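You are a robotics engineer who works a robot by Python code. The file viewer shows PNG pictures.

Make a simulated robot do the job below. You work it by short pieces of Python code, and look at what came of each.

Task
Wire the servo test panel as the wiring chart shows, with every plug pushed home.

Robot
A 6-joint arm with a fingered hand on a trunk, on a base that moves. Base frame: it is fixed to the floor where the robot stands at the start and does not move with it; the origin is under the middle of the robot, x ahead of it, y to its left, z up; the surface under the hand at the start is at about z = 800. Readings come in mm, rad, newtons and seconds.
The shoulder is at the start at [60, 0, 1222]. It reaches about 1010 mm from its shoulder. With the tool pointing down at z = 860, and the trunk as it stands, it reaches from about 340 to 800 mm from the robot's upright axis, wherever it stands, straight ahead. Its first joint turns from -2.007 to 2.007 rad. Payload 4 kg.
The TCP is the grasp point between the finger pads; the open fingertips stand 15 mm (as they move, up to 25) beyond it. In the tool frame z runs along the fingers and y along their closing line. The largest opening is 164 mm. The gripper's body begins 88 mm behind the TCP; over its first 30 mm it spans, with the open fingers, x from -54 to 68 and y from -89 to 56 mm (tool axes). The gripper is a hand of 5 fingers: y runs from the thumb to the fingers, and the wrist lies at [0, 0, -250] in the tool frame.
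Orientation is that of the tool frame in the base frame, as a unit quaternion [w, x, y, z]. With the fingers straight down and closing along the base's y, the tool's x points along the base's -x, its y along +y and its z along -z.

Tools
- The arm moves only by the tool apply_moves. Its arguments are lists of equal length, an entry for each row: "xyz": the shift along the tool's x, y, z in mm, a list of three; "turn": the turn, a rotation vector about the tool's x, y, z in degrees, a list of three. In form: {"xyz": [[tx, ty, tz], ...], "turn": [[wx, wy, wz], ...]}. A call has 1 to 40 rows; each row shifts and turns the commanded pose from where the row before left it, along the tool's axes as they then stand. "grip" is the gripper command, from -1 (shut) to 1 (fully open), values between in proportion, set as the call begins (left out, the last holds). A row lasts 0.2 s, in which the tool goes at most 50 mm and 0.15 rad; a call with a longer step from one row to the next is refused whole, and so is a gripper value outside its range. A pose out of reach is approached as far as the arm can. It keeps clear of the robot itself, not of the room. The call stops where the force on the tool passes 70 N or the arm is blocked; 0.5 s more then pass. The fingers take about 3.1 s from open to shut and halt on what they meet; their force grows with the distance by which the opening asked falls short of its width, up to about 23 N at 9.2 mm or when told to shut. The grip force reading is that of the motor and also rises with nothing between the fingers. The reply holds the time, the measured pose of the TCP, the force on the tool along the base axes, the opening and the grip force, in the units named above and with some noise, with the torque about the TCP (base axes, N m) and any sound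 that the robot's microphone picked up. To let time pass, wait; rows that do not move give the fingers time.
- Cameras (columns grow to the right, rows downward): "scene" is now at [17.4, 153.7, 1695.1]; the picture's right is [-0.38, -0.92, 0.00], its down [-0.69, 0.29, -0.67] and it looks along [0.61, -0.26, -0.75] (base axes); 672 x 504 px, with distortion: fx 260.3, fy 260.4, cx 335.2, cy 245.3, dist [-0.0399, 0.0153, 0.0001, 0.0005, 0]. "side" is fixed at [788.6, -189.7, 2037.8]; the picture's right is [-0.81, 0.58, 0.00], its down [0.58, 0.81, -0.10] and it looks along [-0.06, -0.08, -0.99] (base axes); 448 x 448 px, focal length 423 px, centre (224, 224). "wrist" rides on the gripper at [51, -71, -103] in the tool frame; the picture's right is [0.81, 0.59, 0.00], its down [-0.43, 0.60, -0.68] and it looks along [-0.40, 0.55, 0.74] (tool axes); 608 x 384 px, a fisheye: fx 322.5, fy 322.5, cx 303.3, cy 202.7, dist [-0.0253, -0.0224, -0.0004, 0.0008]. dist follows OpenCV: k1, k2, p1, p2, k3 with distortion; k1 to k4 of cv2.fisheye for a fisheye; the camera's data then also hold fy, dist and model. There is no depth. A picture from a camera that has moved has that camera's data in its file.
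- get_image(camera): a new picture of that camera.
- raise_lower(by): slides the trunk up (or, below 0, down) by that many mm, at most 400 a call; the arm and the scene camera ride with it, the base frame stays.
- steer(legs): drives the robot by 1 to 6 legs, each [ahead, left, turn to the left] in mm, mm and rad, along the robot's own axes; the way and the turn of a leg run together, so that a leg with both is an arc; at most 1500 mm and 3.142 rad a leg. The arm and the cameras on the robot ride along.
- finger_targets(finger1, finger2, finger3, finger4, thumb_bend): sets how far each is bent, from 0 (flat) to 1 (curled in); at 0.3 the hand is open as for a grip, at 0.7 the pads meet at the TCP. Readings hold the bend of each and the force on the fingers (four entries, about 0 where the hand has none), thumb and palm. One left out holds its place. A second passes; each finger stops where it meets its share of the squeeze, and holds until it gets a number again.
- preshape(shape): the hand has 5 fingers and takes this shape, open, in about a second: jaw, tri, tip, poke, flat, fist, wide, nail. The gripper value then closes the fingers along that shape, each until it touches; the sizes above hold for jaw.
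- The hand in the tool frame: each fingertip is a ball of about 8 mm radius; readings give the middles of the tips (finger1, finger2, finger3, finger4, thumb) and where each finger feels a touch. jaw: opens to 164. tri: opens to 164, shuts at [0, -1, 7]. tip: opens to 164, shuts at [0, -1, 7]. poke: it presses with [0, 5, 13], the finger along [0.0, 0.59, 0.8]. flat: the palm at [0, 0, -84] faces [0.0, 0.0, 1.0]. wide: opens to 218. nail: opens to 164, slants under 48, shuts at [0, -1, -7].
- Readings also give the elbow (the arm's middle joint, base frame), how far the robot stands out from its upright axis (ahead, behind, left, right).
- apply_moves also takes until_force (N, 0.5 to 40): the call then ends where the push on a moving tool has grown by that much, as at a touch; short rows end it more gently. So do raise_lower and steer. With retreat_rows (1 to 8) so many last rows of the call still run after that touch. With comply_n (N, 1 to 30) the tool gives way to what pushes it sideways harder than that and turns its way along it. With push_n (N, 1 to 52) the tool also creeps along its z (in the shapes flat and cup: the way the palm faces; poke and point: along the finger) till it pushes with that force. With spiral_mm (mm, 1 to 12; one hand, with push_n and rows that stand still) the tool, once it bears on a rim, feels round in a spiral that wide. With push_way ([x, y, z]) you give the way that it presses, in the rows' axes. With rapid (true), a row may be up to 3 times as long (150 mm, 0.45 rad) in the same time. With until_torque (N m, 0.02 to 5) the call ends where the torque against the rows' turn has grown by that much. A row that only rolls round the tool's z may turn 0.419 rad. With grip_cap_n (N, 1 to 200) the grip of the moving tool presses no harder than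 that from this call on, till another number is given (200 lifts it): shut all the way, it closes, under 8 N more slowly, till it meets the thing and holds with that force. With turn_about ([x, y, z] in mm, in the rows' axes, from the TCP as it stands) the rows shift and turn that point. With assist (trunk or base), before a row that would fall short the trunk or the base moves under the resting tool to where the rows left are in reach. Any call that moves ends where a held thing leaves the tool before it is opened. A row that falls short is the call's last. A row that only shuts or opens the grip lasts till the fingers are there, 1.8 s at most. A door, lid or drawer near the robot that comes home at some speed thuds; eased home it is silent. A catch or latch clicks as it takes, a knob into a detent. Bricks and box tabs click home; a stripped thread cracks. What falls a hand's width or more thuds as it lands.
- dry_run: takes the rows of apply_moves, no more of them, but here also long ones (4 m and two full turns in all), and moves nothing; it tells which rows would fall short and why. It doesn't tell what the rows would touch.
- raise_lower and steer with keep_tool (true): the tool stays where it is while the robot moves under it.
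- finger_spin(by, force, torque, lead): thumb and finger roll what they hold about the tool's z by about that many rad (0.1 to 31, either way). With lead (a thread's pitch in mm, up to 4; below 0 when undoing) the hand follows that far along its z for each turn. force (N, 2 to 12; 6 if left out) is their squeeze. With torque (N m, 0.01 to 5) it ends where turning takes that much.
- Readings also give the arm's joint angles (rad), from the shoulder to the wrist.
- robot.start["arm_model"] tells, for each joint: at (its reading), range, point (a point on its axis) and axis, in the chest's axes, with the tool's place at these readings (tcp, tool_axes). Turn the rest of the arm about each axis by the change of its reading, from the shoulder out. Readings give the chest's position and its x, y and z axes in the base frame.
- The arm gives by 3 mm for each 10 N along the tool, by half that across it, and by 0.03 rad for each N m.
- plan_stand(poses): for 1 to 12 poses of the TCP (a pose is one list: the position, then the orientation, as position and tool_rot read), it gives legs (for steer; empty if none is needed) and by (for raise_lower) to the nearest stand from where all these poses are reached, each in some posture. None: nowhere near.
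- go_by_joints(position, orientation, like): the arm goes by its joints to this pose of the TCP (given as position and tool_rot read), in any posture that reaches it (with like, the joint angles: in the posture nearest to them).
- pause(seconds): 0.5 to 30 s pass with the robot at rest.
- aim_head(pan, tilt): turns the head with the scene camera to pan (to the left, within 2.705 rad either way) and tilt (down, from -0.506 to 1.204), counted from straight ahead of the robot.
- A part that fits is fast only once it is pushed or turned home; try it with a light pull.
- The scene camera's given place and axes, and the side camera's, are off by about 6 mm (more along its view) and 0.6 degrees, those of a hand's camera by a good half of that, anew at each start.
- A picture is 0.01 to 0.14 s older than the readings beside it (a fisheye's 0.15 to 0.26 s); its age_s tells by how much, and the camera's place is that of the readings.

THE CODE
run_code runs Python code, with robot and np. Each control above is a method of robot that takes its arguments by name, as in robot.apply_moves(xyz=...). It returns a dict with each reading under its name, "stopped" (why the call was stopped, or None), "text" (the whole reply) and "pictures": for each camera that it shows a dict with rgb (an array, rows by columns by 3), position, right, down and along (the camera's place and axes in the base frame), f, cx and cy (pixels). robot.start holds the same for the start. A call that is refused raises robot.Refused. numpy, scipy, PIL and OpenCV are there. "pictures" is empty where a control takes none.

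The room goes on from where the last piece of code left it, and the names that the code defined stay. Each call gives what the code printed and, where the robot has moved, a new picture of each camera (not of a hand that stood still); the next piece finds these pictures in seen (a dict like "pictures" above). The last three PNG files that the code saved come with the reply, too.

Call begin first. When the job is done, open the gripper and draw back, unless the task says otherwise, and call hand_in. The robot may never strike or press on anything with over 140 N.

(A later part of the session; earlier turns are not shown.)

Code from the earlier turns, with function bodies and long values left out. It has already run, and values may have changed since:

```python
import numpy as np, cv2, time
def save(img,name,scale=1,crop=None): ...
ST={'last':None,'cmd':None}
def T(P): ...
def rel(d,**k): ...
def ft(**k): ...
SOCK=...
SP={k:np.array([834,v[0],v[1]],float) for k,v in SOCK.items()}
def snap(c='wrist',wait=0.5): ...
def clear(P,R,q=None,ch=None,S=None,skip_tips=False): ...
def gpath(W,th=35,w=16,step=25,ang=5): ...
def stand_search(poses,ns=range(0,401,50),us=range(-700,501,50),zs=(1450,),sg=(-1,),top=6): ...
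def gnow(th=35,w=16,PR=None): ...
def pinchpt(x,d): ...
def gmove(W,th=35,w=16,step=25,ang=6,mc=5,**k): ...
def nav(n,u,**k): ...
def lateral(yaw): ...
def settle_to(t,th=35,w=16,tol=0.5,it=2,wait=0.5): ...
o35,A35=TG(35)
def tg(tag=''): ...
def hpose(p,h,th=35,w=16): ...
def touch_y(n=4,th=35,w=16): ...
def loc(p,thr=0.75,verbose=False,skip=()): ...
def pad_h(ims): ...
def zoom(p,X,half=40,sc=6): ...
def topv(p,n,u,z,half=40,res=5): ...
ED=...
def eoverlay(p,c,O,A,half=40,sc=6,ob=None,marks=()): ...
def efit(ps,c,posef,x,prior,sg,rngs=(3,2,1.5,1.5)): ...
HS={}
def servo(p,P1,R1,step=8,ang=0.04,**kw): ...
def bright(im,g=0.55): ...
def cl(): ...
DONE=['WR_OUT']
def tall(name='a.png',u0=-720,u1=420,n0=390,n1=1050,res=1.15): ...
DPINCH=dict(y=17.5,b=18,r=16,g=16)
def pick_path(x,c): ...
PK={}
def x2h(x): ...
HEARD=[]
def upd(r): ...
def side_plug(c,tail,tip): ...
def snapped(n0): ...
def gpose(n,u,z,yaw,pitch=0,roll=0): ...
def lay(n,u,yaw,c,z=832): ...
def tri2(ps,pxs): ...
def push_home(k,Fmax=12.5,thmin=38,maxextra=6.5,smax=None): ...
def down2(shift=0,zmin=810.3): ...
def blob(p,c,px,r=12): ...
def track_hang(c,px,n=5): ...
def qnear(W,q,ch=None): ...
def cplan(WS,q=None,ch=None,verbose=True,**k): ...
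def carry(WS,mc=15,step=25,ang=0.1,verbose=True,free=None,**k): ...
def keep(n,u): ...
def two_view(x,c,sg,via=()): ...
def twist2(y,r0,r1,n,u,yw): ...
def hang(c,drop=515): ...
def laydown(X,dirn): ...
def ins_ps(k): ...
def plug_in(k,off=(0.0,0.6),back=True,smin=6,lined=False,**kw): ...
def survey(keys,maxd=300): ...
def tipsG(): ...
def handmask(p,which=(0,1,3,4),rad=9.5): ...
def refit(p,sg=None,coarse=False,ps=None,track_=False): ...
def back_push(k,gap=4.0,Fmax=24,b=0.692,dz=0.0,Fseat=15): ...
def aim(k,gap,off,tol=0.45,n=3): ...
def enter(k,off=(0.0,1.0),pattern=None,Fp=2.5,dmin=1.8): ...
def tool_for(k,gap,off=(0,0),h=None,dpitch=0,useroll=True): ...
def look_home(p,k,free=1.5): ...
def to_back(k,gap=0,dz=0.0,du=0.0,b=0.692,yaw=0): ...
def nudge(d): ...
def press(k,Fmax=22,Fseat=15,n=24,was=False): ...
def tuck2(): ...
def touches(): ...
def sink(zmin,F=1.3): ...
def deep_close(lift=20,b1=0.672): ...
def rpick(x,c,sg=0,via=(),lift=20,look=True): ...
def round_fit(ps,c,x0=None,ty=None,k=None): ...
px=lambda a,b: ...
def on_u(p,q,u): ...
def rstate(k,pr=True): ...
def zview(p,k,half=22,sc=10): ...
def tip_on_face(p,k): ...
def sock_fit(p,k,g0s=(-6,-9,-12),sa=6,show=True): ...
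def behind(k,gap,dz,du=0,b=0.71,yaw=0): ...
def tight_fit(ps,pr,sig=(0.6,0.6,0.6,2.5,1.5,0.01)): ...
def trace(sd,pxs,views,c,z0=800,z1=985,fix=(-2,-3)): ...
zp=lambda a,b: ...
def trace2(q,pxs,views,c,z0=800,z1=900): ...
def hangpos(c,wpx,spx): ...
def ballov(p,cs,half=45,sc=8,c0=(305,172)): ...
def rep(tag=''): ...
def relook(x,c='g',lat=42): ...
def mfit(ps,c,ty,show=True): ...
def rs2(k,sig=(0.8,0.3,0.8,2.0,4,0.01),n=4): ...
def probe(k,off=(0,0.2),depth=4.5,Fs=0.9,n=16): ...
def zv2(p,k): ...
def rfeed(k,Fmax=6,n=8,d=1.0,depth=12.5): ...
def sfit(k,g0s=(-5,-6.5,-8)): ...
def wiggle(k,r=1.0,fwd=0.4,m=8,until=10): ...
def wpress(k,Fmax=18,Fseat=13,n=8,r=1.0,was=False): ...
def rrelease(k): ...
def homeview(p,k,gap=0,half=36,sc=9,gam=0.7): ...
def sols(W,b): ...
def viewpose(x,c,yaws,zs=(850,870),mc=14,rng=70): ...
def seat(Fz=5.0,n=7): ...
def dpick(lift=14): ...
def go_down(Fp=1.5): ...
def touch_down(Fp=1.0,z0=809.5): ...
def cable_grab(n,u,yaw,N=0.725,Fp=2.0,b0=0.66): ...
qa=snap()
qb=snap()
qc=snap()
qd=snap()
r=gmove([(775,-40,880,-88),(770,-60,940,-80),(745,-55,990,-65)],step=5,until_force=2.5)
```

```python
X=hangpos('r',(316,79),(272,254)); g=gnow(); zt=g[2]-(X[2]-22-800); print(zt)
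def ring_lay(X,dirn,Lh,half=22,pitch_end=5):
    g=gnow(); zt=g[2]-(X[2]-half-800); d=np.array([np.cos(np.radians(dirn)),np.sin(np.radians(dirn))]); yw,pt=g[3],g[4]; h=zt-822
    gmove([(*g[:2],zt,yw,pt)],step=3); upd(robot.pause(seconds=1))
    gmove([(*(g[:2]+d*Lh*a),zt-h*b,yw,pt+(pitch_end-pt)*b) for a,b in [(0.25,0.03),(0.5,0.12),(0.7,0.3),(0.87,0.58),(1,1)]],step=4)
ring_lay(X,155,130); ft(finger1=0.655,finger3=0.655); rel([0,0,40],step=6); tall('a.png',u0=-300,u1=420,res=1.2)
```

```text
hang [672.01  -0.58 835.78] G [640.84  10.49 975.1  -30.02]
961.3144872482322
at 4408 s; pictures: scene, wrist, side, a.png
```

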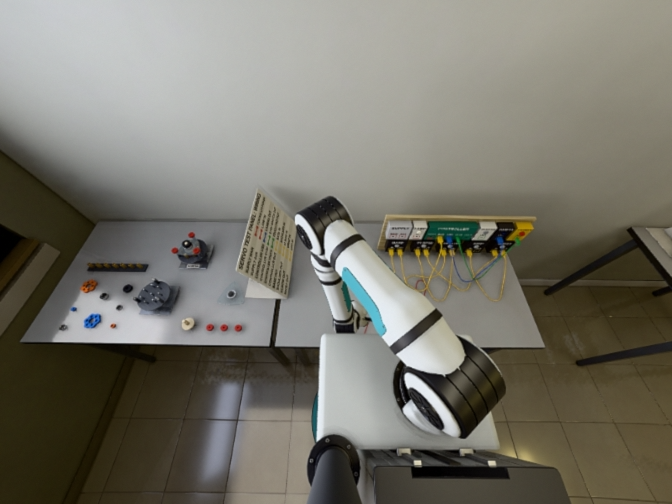

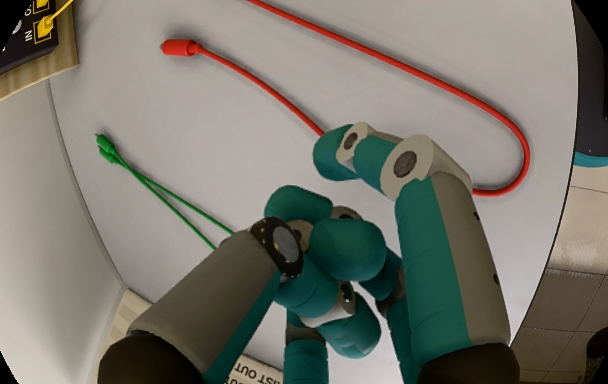

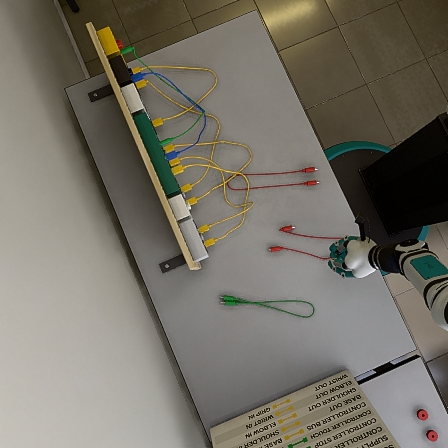

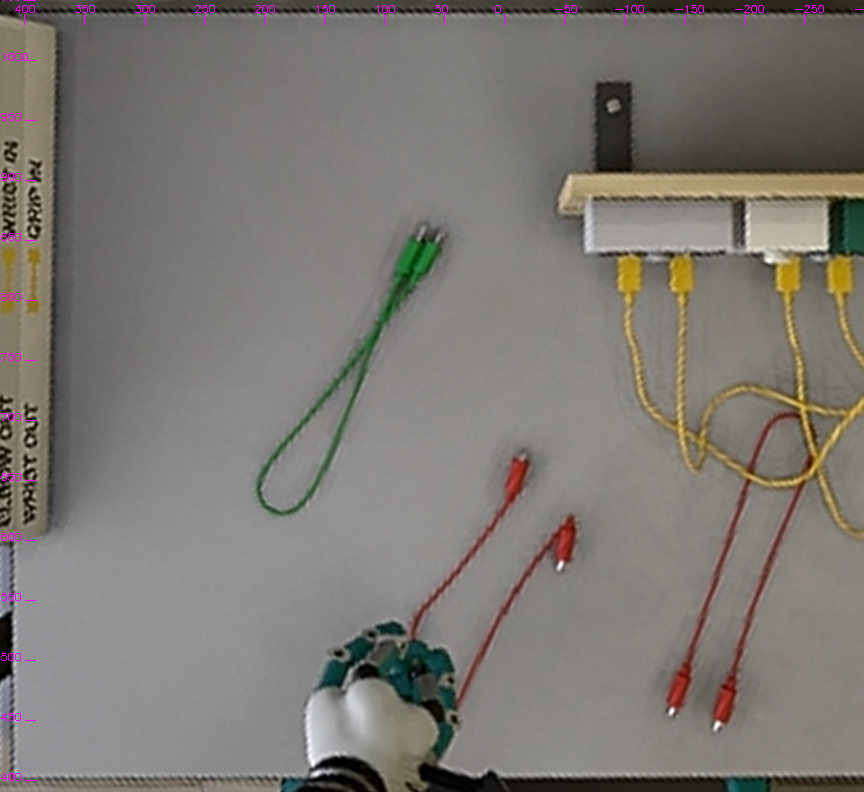

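```python
x=side_plug('r',(282,249),(266,250)); g=pinchpt(x,20); v=g+42*lateral(x[2]); gmove([(*v,880,x[2]),(*v,843,x[2])]); x,im0=relook(x,'r')
def down_to(x,d,zc=810.6,b0=0.668):
    g=pinchpt(x,d)
    if abs(ST['last']['bend'][0]-b0)>0.006: ft(finger1=b0,finger3=b0)
    gmove([(*g,843,x[2]),(*g,826,x[2])]); settle_to([*g,826],tol=0.6); rel([0,0,813.0-gnow()[2]],step=1.5,until_force=1.6)
    for i in range(8):
        upd(robot.pause(seconds=0.5)); gn=gnow()
        if gn[2]<zc+0.35 or T(ST['last']['mean force'])[2]>1.0: break
        nudge([0,0,-min(0.8,gn[2]-zc)])
    if T(ST['last']['mean force'])[2]>1.0 and len(touches()):
        for i in range(4):
            nudge([0,0,0.5]); upd(robot.pause(seconds=0.5))
            if not touches(): break
    rep('down'); print('   off',(gnow()[:2]-g).round(1))
down_to(x,35.5); s0=snap(wait=0); ft(finger1=0.8,finger3=0.8); rep('closed'); s1=snap(wait=0); rel([0,0,3],step=1); rep('up'); rel([0,0,9],step=3); rep('up'); s2=snap(wait=0)
save(pad_h([bright(zoom(q,(290,165),55,4),.8) for q in (s0,s1,s2)]),'a.png')
```

```text
side fit [665.24 -16.92 -15.94] 0.06
plug [665.95 -17.31 -15.65] 0.06
down b 0.66 0.66 f1 [  0.3 -15.    0.7] f3 [ 1.  16.1 -0.2] ff 0.0 0.0 T [] F [ 0.1  0.3 -0. ] z 809.9
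   off [ 3.2 -2. ]
closed b 0.72 0.72 f1 [ 1.6 -7.1  7.1] f3 [1.7 7.4 6.6] ff 6.9 6.9 T [(1, [4.4, -2.2, -1.4]), (3, [2.9, 4.1, -1.4])] F [-0.   0.   0.2] z 809.8
up b 0.72 0.72 f1 [ 1.6 -7.1  7.1] f3 [1.7 7.4 6.6] ff 6.9 6.9 T [(1, [4.0, -3.0, -1.9]), (3, [3.2, 3.9, -1.6])] F [ 0.5 -0.4  0.3] z 813.5
up b 0.72 0.72 f1 [ 1.6 -7.1  7.1] f3 [1.7 7.4 6.6] ff 6.9 6.9 T [(1, [4.5, -2.9, -2.1]), (3, [2.9, 3.5, -2.3])] F [ 0.2  0.4 -0.2] z 822.5
at 4428 s; pictures: scene, wrist, side, a.png
```

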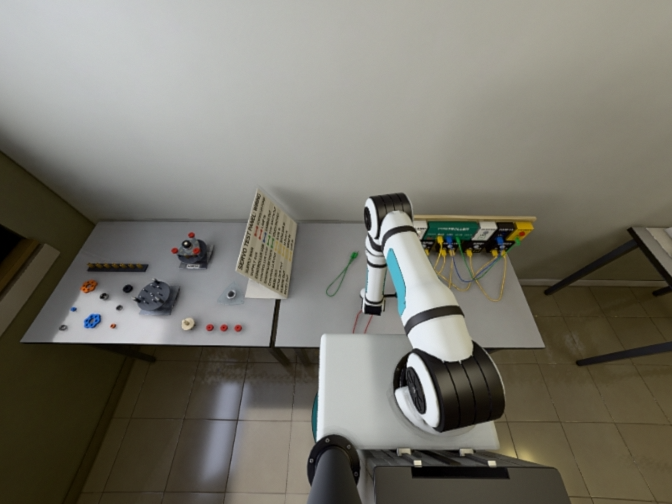

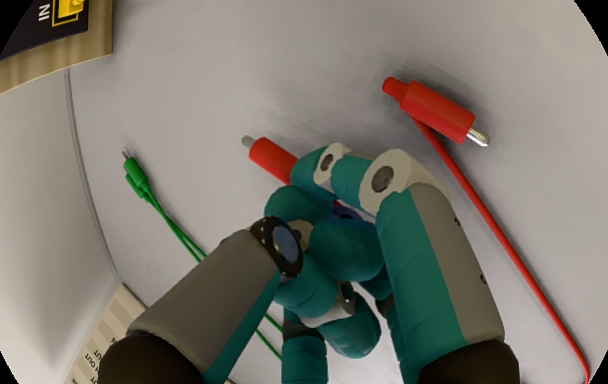

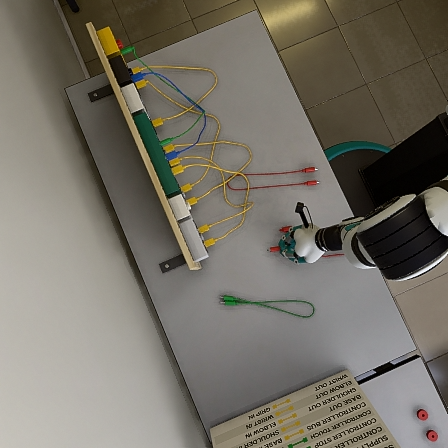

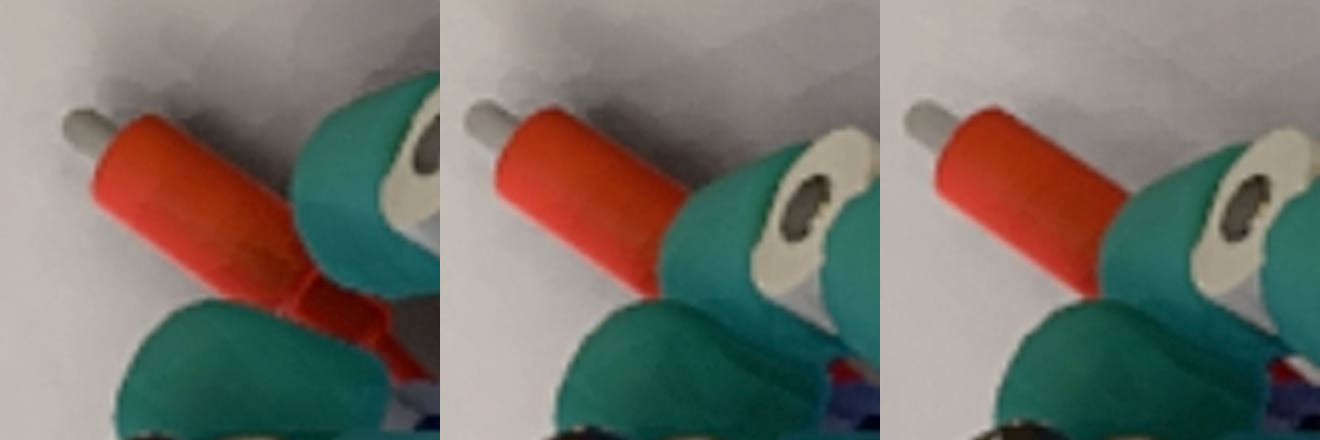

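```python
def mfit(ps,c,ty,L0s=(20,22.5),pts=(-20,-14,-8,-2,4,10)):
    m=ty.mean(0); d=ty[1]-ty[0]; yw=-np.degrees(np.arctan2(d[0],d[1])); res=[]; sy=2.5 if np.linalg.norm(d)>9 else 8
    for pt in pts:
      for L0 in L0s:
       for y0 in ((yw,) if sy<3 else (-6,0,6)):
        pr=np.array([L0,m[1]-(m[0]-1.5)*np.tan(np.radians(y0)),m[2]-0.5,y0,pt,0]); x,e,ob=efit(ps,c,lambda p,x:hpose(p,x2h(x)),pr,pr,[4,0.15,1.5,sy,10,0.01],rngs=(4,3,2,1.5,1.2)); n=sum(o[1].sum() for o in ob[0])
        res.append((e/(n+1),x,e,ob,n))
    res.sort(key=lambda a:a[0])
    for r in res[:2]: print('  fit',r[1].round(1),'e %.2f n %.0f'%(r[2],r[4]))
    _,x,e,ob,n=res[0]; HS.clear(); HS.update(c=c,y=float(x[1]),h=x2h(x),yaw=float(x[3]),syaw=1.0)
    return bright(eoverlay(ps[-1],c,*hpose(ps[-1],HS['h']),half=40,sc=6,ob=ob[-1]),.8)
im=mfit([snap()],'r',touch_y(4),L0s=(31,34),pts=(-8,-2,4))
for i in range(5):
    rel([20,0,0]); rel([-20,0,0]); rel([0,20,0]); rel([0,-20,0]); rel([0,0,20]); rel([0,0,-20]); ty=touch_y(3); print(ST['last']['finger forces'][:3],None if ty is None else ty.round(1).tolist())
    if ty is None: break
im2=mfit([snap()],'r',touch_y(4),L0s=(31,34),pts=(-8,-2,4)); save(pad_h([im,im2]),'a.png'); tg()
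```

```text
fit [35.6  0.7 -2.1  1.2 -0.5  0. ] e 0.17 n 139
  fit [35.5  0.7 -2.1  1.1 -0.6  0. ] e 0.17 n 140
[6.9, 0.0, 6.8] [[3.6, -2.6, -1.8], [3.5, 3.9, -1.9]]
[6.9, 0.0, 7.0] [[3.6, -2.5, -1.7], [3.8, 3.8, -2.0]]
[7.0, 0.1, 7.0] [[3.8, -2.9, -1.9], [3.6, 3.8, -2.2]]
[7.1, 0.0, 7.1] [[3.6, -2.5, -2.1], [3.7, 3.5, -2.0]]
[6.9, 0.0, 7.2] [[3.5, -2.7, -1.8], [3.5, 4.0, -1.7]]
  fit [35.8  0.7 -1.7  1.   1.3  0. ] e 0.16 n 139
  fit [35.8  0.7 -1.7  1.1  1.4  0. ] e 0.16 n 139
 b [0.72, 0.82, 0.72, 0.93, 1.0] f3 [1.65 7.44 6.65] f1 [ 1.6  -7.06  7.1 ] ff [7.0, 0.1, 7.1, 0.1, 0.0]
at 4456 s; pictures: scene, wrist, side, a.png
```

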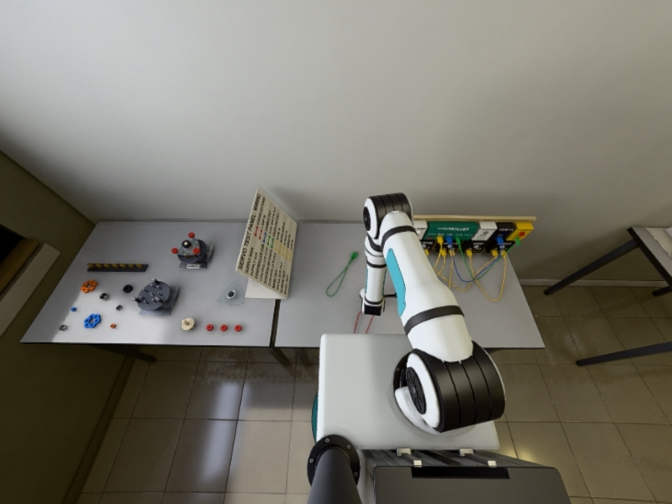

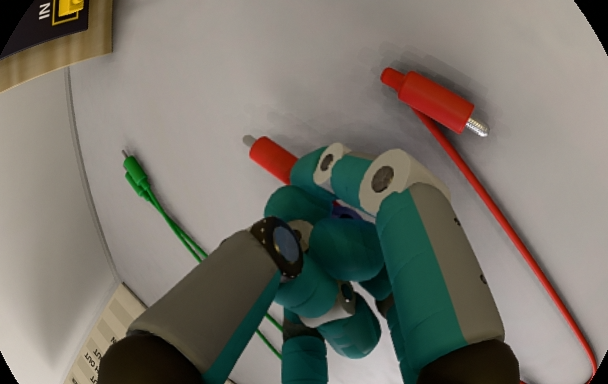

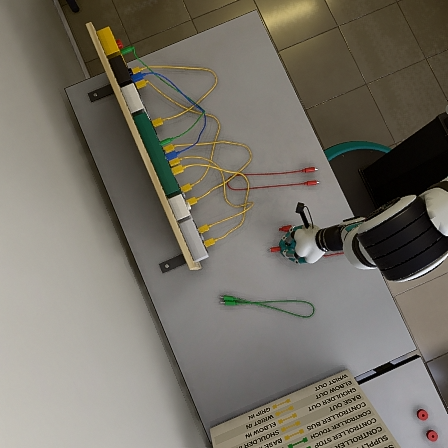

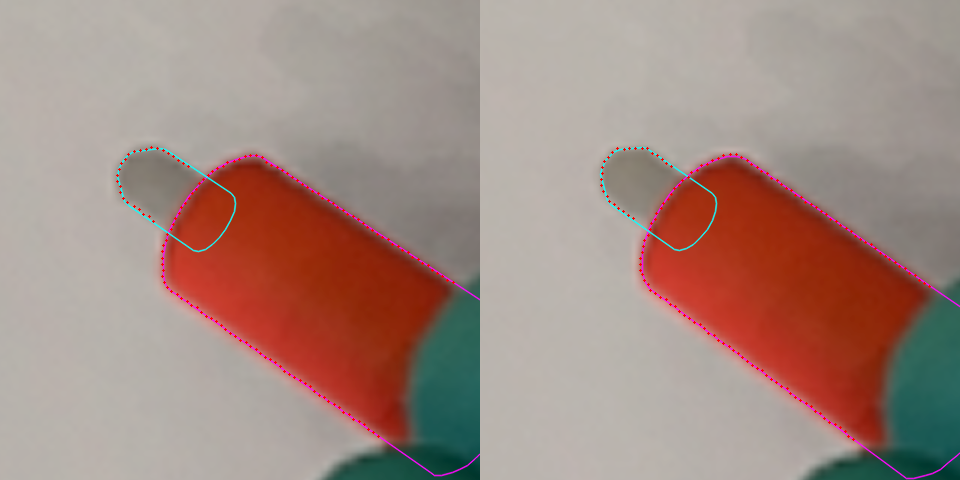

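```python
nav(225,-125,keep_tool=True); rep('base')
for W in [(650,-15,880,-15),(680,-35,930,-12),(700,-60,975,-6),(720,-90,978,0)]:
    gmove([W],step=8); rep()
    if len(touches())<2: break
k='MAIN'; p,im=rs2(k); servo(p,*tool_for(k,20),step=6); p,im2=rs2(k); save(pad_h([im,im2]),'a.png')
```

```text
base (array([ 225.85, -124.24]), np.float64(-0.005749201574830942)) None
base b 0.72 0.72 f1 [ 1.6 -7.1  7.1] f3 [1.7 7.4 6.6] ff 7.1 7.3 T [(1, [4.4, -3.0, -1.3]), (3, [3.4, 4.2, -2.1])] F [-0.2 -0.2 -0.2] z 822.7
 b 0.72 0.72 f1 [ 1.6 -7.1  7.1] f3 [1.7 7.4 6.6] ff 7.1 7.3 T [(1, [3.9, -2.8, -1.7]), (3, [4.1, 3.4, -1.7])] F [-0.1  0.4  0.1] z 881.1
 b 0.72 0.72 f1 [ 1.6 -7.1  7.1] f3 [1.7 7.4 6.6] ff 7.1 7.3 T [(1, [3.7, -2.3, -1.9]), (3, [3.3, 3.6, -1.9])] F [ 0.1  0.2 -0.6] z 930.2
 b 0.72 0.72 f1 [ 1.6 -7.1  7.1] f3 [1.7 7.4 6.6] ff 7.1 7.4 T [(1, [3.9, -2.2, -2.1]), (3, [3.8, 4.0, -1.8])] F [-0.1 -0.   0.1] z 976.2
 b 0.72 0.72 f1 [ 1.6 -7.1  7.1] f3 [1.7 7.4 6.6] ff 7.0 7.6 T [(1, [4.5, -2.4, -1.4]), (3, [3.4, 3.7, -2.0])] F [-0.2  0.1 -0.4] z 976.3
touch [[3.9, -2.7, -1.7], [3.4, 3.9, -1.7]] yaw 4.4 fit [35.2  0.6 -0.3 -0.2  2.1 -0. ] e 0.24 n 135 
   tip [-67.9   2.9   3.5  -0.    2.    0.3] nl 1 ff [7.1, 0.0, 7.5] {}
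touch [[3.5, -2.7, -2.0], [3.8, 3.8, -1.9]] yaw -2.6 fit [35.7  0.7 -1.4  0.7  1.5  0. ] e 0.19 n 136 
   tip [-19.7   1.    0.4   0.8  -0.6  -0.3] nl 2 ff [7.1, 0.0, 7.6] {}
at 4475 s; pictures: scene, wrist, side, a.png
```

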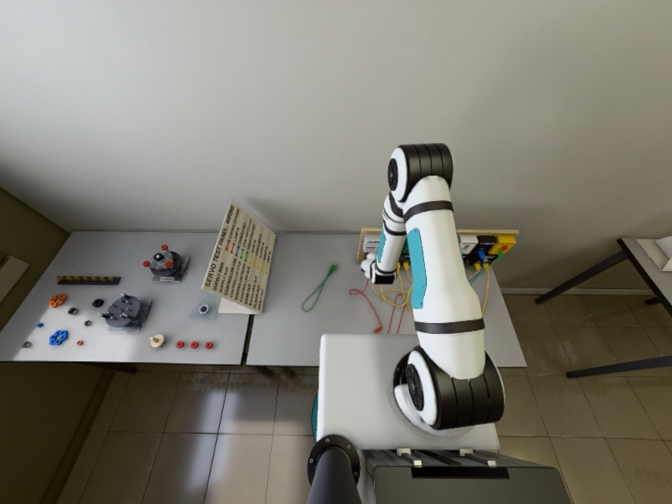

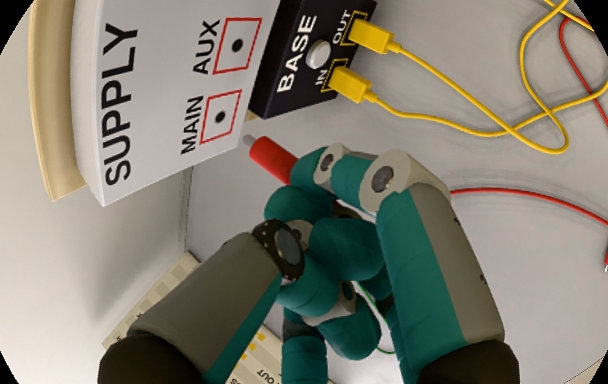

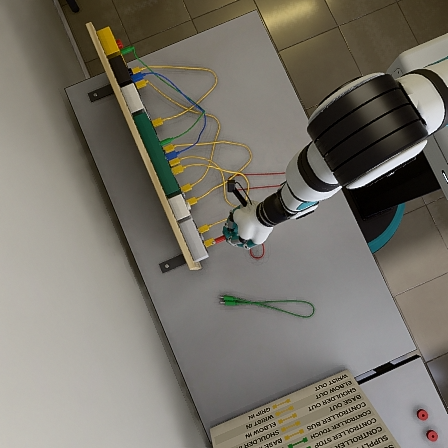

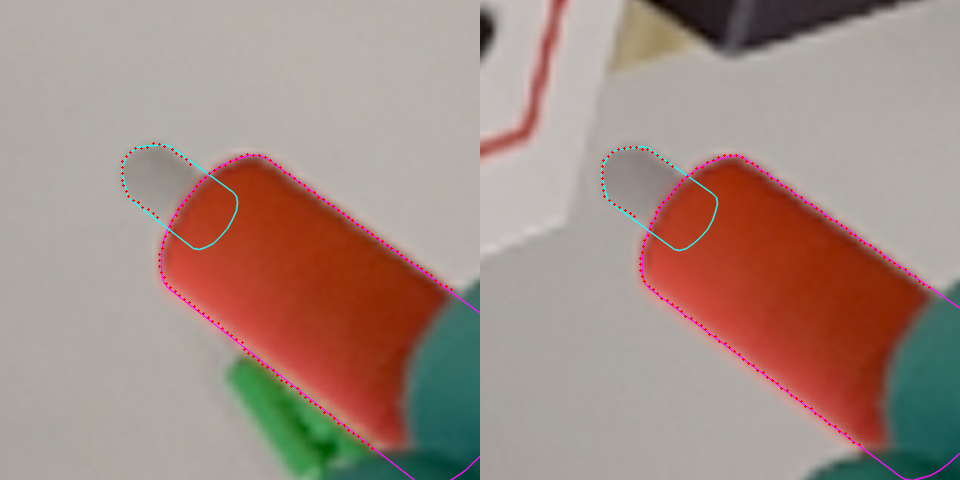

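```python
servo(p,*tool_for(k,3.5,(0,0.2)),step=5); p=probe(k,depth=6,n=18); save(zv2(p,k),'a.png')
```

```text
tip [-3.5  0.8  0.7] nl 1 F [ 0.  -0.  -0.2] ff 7.1 7.5 [[3.6, -2.6, -1.7], [3.1, 3.6, -1.8]]
  tip [-2.3 -0.1 -0.7] nl 1 F [-0.1 -0.4  0.1] ff 7.0 7.5 [[4.6, -2.3, -2.1], [3.1, 4.0, -1.5]]
  tip [-1.3 -0.3 -0.7] nl 1 F [-0.2 -0.2 -0.2] ff 7.1 7.5 [[3.2, -2.7, -2.4], [4.1, 3.8, -1.9]]
  tip [-1.3 -0.2 -0.7] nl 1 F [-0.2  0.  -0.2] ff 7.0 7.6 [[4.0, -2.4, -2.3], [3.4, 4.1, -1.9]]
  tip [-1.3 -0.2 -0.7] nl 1 F [ 0.4  0.2 -0.4] ff 7.1 7.5 [[3.9, -2.4, -2.2], [3.4, 3.8, -1.7]]
  tip [-0.2 -0.3  0.5] nl 1 F [ 0.1  0.5 -0.1] ff 7.1 7.6 [[4.1, -3.0, -2.0], [3.2, 4.4, -2.5]]
  tip [ 0.5 -0.4  1.7] nl 1 F [-0.3 -0.1  0. ] ff 7.1 7.5 [[3.1, -2.7, -1.9], [3.3, 3.6, -1.9]]
  tip [ 0.5 -0.4  1.7] nl 1 F [0.2 0.4 0.2] ff 7.1 7.4 [[2.9, -3.0, -1.7], [3.0, 3.7, -2.1]]
  tip [ 1.2 -0.5  1.9] nl 1 F [-0.4  0.1 -0.4] ff 7.1 7.3 [[3.2, -1.6, -1.9], [3.3, 3.8, -2.0]]
  tip [ 2.1 -0.2  1.4] nl 1 F [-1.2  0.4 -0.1] ff 7.8 8.7 [[3.7, -2.6, -2.2], [3.2, 3.6, -2.3]]
at 4488 s; pictures: scene, wrist, side, a.png
```

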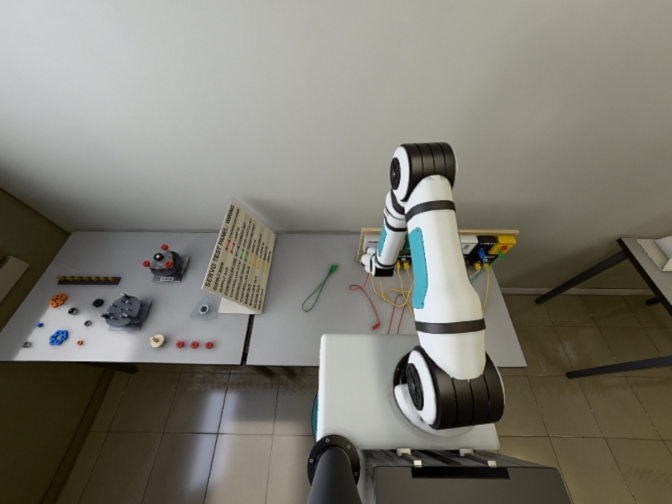

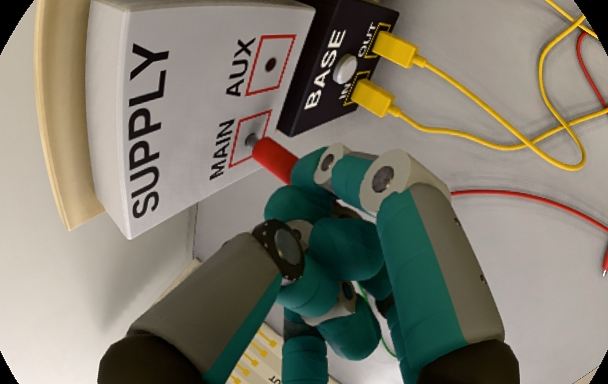

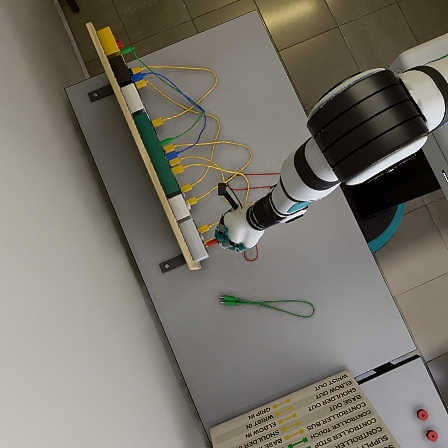

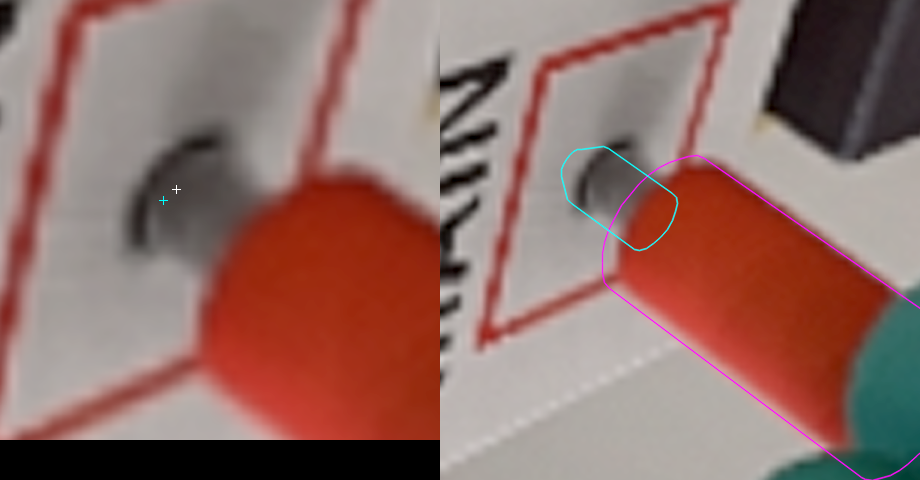

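```python
def tail(k,n=2):
    ty=touch_y(n); r=upd(robot.pause(seconds=0.5)); p=snap(wait=0); loc(p,thr=0.68,skip=DONE+[k]); P,R=p['tool']
    if ty is None: return None,p
    return T(P+R@(o35+A35@ty.mean(0)))-SP[k]-[0,0,0.2],p
def steer_in(k,Fmax=6,n=10,d=0.9,stop=None,n0=None):
    n0=len(HEARD) if n0 is None else n0
    for i in range(n):
        t,p=tail(k); r=ST['last']; F=T(r['mean force']); ff=r['finger forces']
        if t is None: print('  lost'); return p
        print('  tail',t.round(1),'F',F.round(1),'ff',ff[0],ff[1],ff[2],cl(),'*' if snapped(n0) else '')
        if -F[0]>Fmax or snapped(n0) or min(cl().values(),default=9)<1.5 or (stop and t[0]>stop): break
        e=np.clip(-t[1:]*0.6,-.8,.8); e[np.abs(t[1:])<0.35]=0; nudge([d if np.abs(t[1:]).max()<1.2 else 0,*e])
    return p
p=steer_in(k,Fmax=6,n=12); x,im=sock_fit(p,k,g0s=(-2,-4,-6)); save(pad_h([im,zview(p,k)]),'a.png')
```

```text
tail [-40.7  -1.    0.9] F [-2.  -0.4 -0.1] ff 7.7 0.0 8.6 {} 
  tail [-40.7  -0.4   1. ] F [-2.6  0.1 -0.1] ff 8.1 0.0 8.8 {} 
  tail [-38.7  -0.    0.2] F [-3.1  0.9  0.2] ff 8.3 0.0 11.2 {} 
  tail [-38.5  -0.3  -0. ] F [-3.1 -0.3  0.3] ff 8.4 0.1 11.1 {} 
  tail [-38.2   0.2   0.2] F [-4.5  0.7  0.6] ff 8.7 0.0 11.6 {} 
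  tail [-37.1   0.4  -0.1] F [-4.6  0.4  0.8] ff 9.1 0.1 12.6 {} 
  tail [-36.3   0.4   0.3] F [-5.7  0.9  0.6] ff 9.4 0.0 13.5 {} 
  tail [-36.1  -0.    0.8] F [-6.4  0.5  0.4] ff 9.2 0.0 13.2 {} 
MAIN gap 4.4 off [ 0.  -0.1] yaw -2.1 pitch -3.3 e 0.16
at 4500 s; pictures: scene, wrist, side, a.png
```

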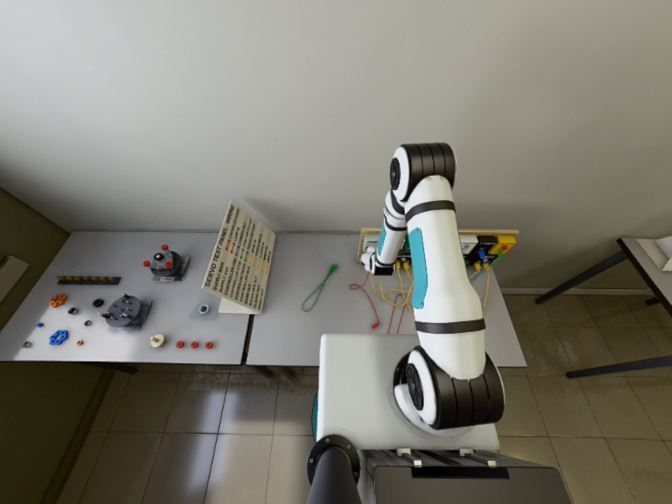

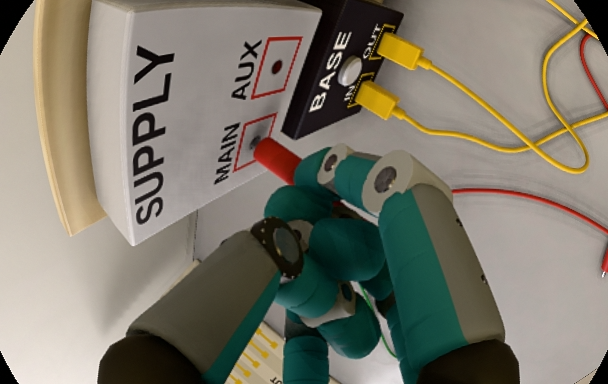

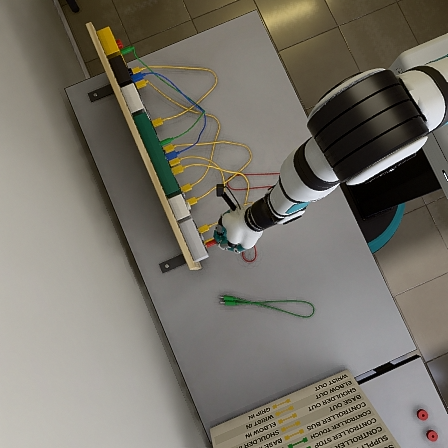

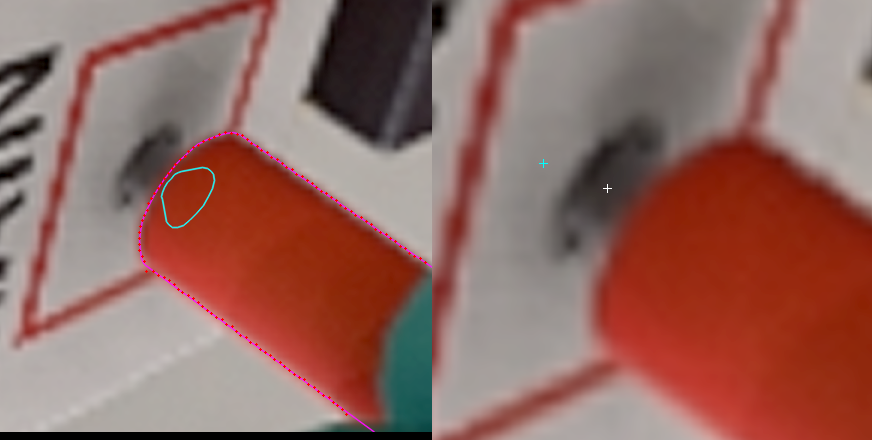

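```python
def wpress2(k,Fmax=17,Fseat=13,n=8,r=0.6,was=False,n0=None):
    n0=len(HEARD) if n0 is None else n0
    for i in range(n):
        F=T(ST['last']['mean force']); st=wiggle(k,r=r,fwd=0.25 if -F[0]<11 else 0.16)['stopped']; t,p=tail(k); q=ST['last']; F=T(q['mean force']); g=gnow()[:3]-SP[k]; ff=q['finger forces']
        print('  G',g.round(1),'tail',None if t is None else t.round(1),'F',F.round(1),'ff',ff[0],ff[1],ff[2],cl(),'*' if snapped(n0) else '',st or '')
        if t is None or ((snapped(n0) or was) and -F[0]>Fseat) or -F[0]>Fmax or g[0]>-(ED[SOCK[k][2]]['L']+1): break
        dy=float(np.clip(F[1]*0.3,-.6,.6)) if abs(F[1])>0.6 else 0; dz=float(np.clip(F[2]*0.3,-.6,.6)) if abs(F[2])>0.6 else 0
        if dy or dz: nudge([0,dy,dz]); upd(robot.pause(seconds=0.5))
    return snapped(n0)
N0=len(HEARD); print(wpress2(k,n=5,n0=N0)); x,im=sfit(k,(0,-2,-4)); save(im,'a.png'); tg()
```

```text
G [-37.3  -0.7   4.6] tail [-35.   -1.   -0.3] F [-7.8  0.5  0.6] ff 9.3 0.0 12.4 {}  
  G [-37.1   0.    3.3] tail [-34.5  -1.2  -0.6] F [-8.7  0.1  0.4] ff 10.1 0.0 11.6 {}  
  G [-35.5  -0.7   2.5] tail [-32.   -1.3  -1. ] F [-9.6  0.6  1.5] ff 10.8 0.0 13.5 {}  
   [4512.7] heard: snap
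  G [-33.1  -0.5   3.5] tail [-29.6  -1.5  -0.1] F [-8.3  0.9  1.2] ff 8.7 0.0 12.3 {'mods': 23.6} * 
  G [-33.   -0.8   4.4] tail [-30.4  -1.5   0.3] F [-9.9  1.3  1.4] ff 9.7 0.0 13.6 {'mods': 23.4} * 
True
MAIN gap -0.4 off [-0.  -0.2] yaw 1.4 pitch -2.1 e 0.16
   G [-33.16  -1.05   3.95] nl 1
 b [0.71, 0.82, 0.72, 0.93, 1.0] f3 [-2.22  7.43  4.19] f1 [-0.68 -6.82  3.55] ff [10.0, 0.0, 13.3, 0.1, 0.1]
at 4519 s; pictures: scene, wrist, side, a.png
```

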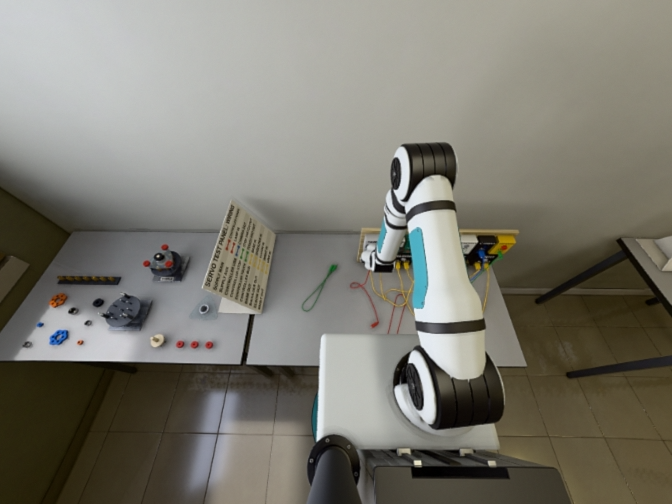

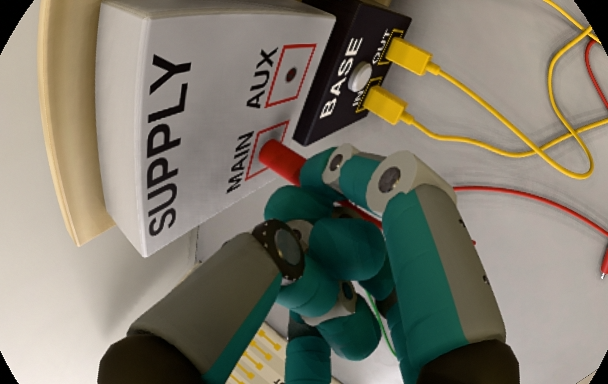

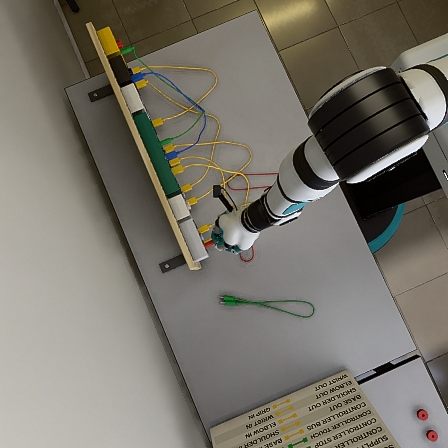

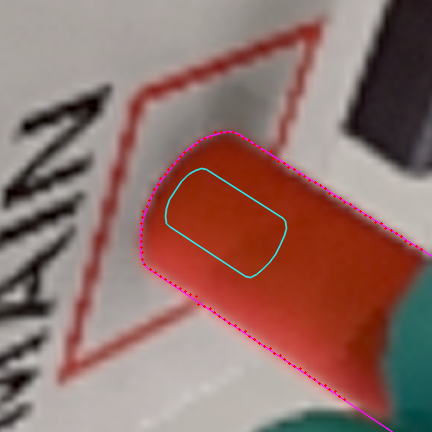

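```python
wpress2(k,n=2,n0=N0,Fseat=12,r=0.4); rrelease(k); ims=survey(['MAIN','BASE_IN','BASE_OUT']); save(pad_h(ims),'a.png'); gmove([(700,-200,1030,0)]); tall('b.png',u0=-400,u1=420,res=1.2)
```

```text
G [-32.3   0.1   3.6] tail [-29.2  -0.7  -0. ] F [-12.5   0.8   2.3] ff 12.1 0.0 14.5 {'mods': 22.7} * 
nl 1 ['MAIN 0.5 (p0.4 e0.21)', 'BASE_IN -0.5 (p0.0 e0.24)']
at 4538 s; pictures: scene, wrist, side, a.png, b.png
```

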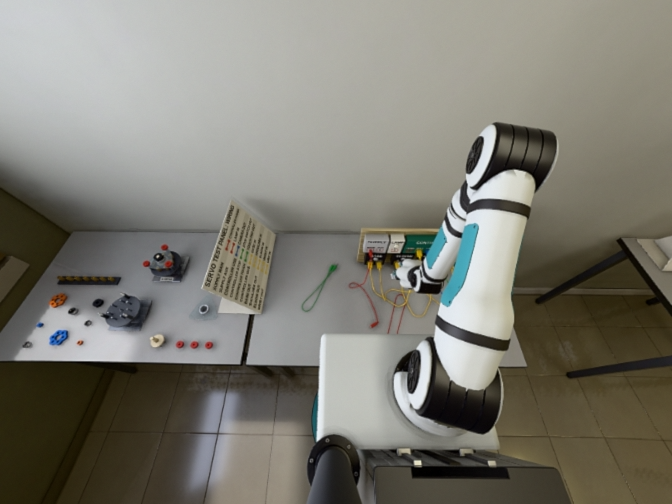

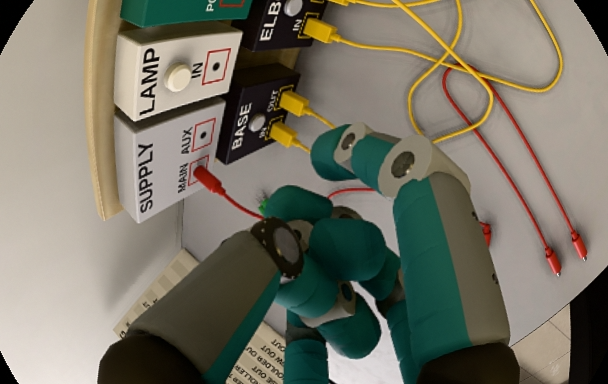

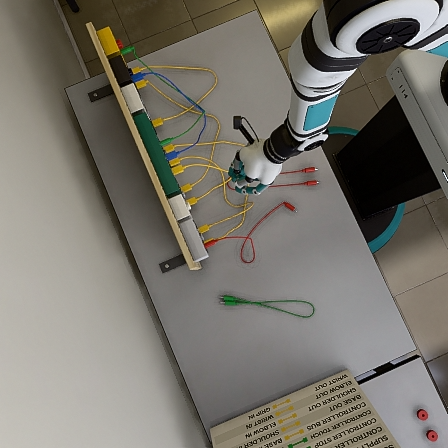

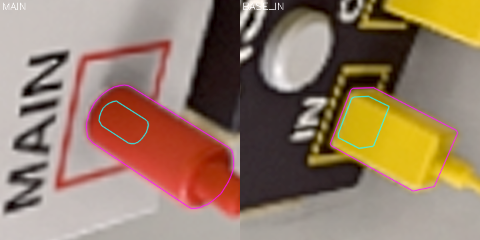

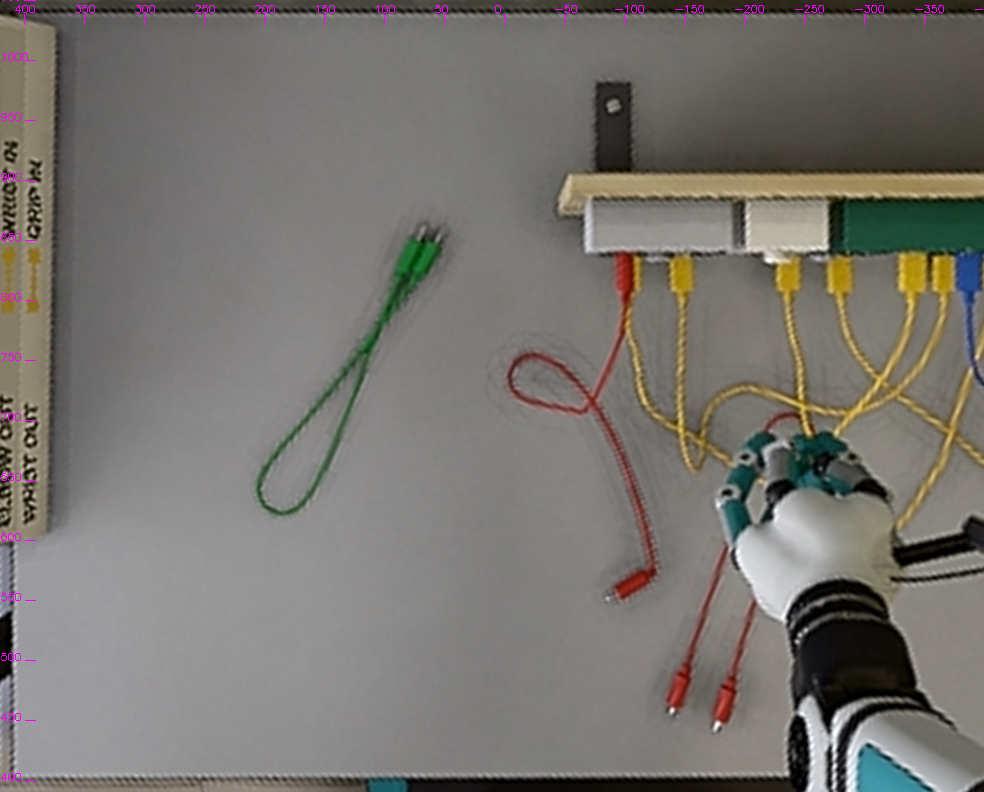

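```python
x=side_plug('r',(284,203),(297,211)); DPINCH['r']=35.5
ps=gpath(pick_path(x,'r'),step=60); [print(*r) for r in stand_search(ps,sg=(-1,),top=4)]
```

```text
side fit [554.6  -98.64 123.67] 0.14
0.39 200 -150 1450 0.41 0.59 [0.32, 1.32, 0.0, 1.84, -2.45, -0.59, -2.54] [0.24, 1.22, 0.0, 1.86, -2.45, -0.65, -2.45]
0.38 200 -200 1450 0.41 0.57 [0.19, 1.32, 0.0, 1.87, -2.29, -0.58, -2.58] [0.12, 1.22, 0.0, 1.89, -2.31, -0.63, -2.47]
0.38 150 -200 1450 0.46 0.65 [0.16, 1.33, 0.0, 1.74, -2.39, -0.66, -2.43] [0.11, 1.24, 0.0, 1.74, -2.41, -0.72, -2.33]
0.37 150 -250 1450 0.55 0.64 [0.04, 1.33, 0.0, 1.75, -2.26, -0.64, -2.44] [-0.01, 1.24, 0.0, 1.75, -2.3, -0.7, -2.32]
at 4538 s; pictures: none, as the robot has not moved
```

```python
keep(180,-180); g=pinchpt(x,20); v=g+42*lateral(x[2]); carry([((620,-170,1000,50),0),((*v,920,x[2]),0)]); gmove([(*v,843,x[2])]); x,im=relook(x,'r'); p=PK['p']
save(pad_h([im,topv(p,570,-115,806,half=50,res=5)]),'a.png')
```

```text
base (array([ 179.91, -177.22]), np.float64(-0.005846435632641894)) None
None [ 702.75 -200.67 1031.02   -0.43    0.19   -0.01] [0.061, 0.862, 0.0, 2.306, -0.058, -0.635, -2.515]
carry 28 rows margin 0.24 {} yaw 5..124 (span 119) pitch -2..2 roll 1 q [ 0.21  1.21  1.94 -2.36 -0.61 -2.53]
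plug [555.58 -97.51 121.18] 0.06
at 4551 s; pictures: scene, wrist, side, a.png
```

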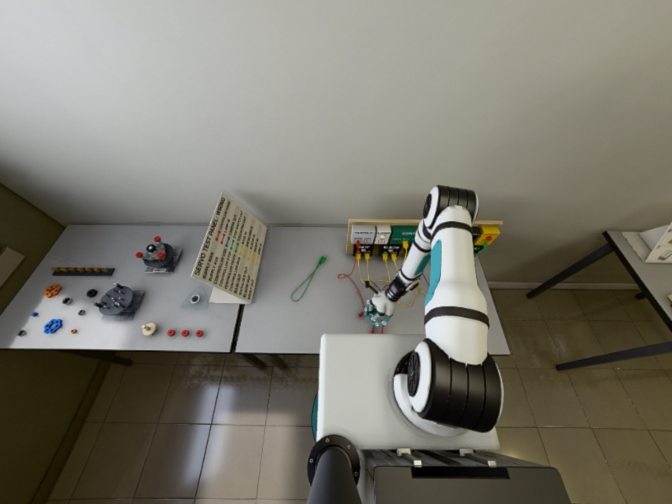

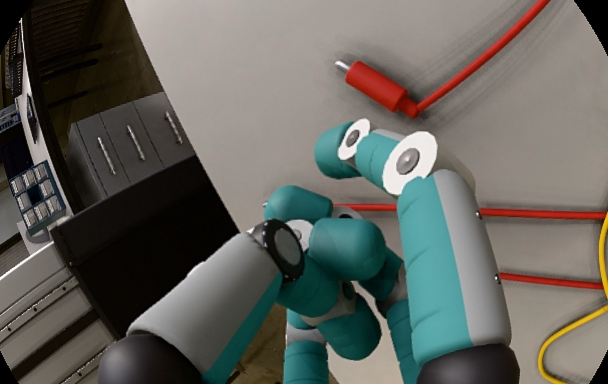

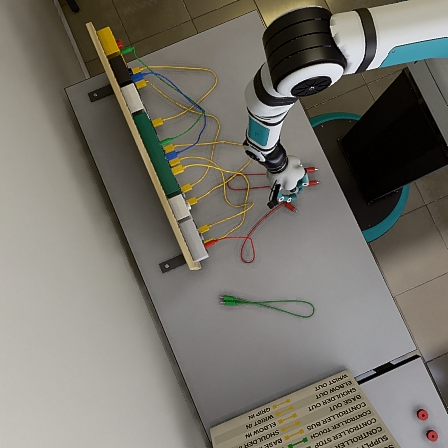

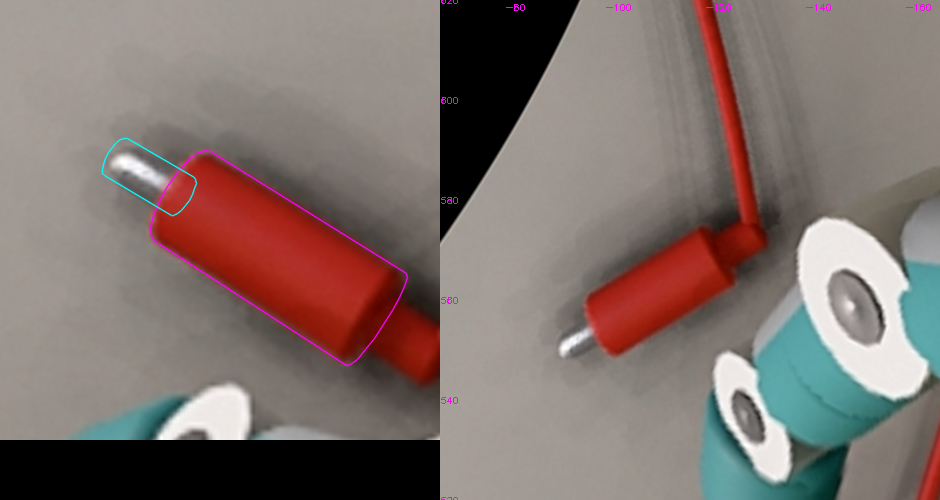

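```python
def shift_plug(x,c,Ws,d=17):
    down_to(x,d,b0=0.66); ft(finger1=0.8,finger3=0.8); rep('closed'); rel([0,0,5],step=2)
    gmove([(w[0],w[1],816,w[2]) for w in Ws],step=6,ang=4); rep('moved'); rel([0,0,811-gnow()[2]],step=1,until_force=1.5); g=gnow()
    ft(finger1=0.66,finger3=0.66); a=np.radians(g[3]); return np.array([g[0]+(d+1.5)*np.cos(a),g[1]+(d+1.5)*np.sin(a),g[3]])
x=shift_plug(x,'r',[(540,-60,122),(520,-5,125)]); x,im=relook(x,'r'); p=PK['p']; save(pad_h([im,topv(p,*pinchpt(x,30),806,half=50,res=5)]),'a.png')
```

```text
down b 0.66 0.66 f1 [  0.5 -16.6   0.9] f3 [ 0.7 15.6  1.1] ff 0.0 0.1 T [] F [ 0.1 -0.3  0.1] z 810.3
   off [0.2 0.1]
closed b 0.71 0.71 f1 [  1.7 -10.    4. ] f3 [1.4 9.5 4.2] ff 6.8 6.7 T [(1, [3.9, -6.3, -3.6]), (3, [2.7, 5.7, -2.7])] F [-0.2 -0.1  0.2] z 810.4
moved b 0.71 0.7 f1 [ 1.4 -9.8  3. ] f3 [1.4 9.5 4.2] ff 6.8 6.7 T [(1, [3.0, -6.0, -5.1]), (3, [2.5, 6.1, -4.3])] F [ 0.2  0.1 -0.2] z 817.3
plug [510.27   6.94 122.65] 0.07
at 4578 s; pictures: scene, wrist, side, a.png
```

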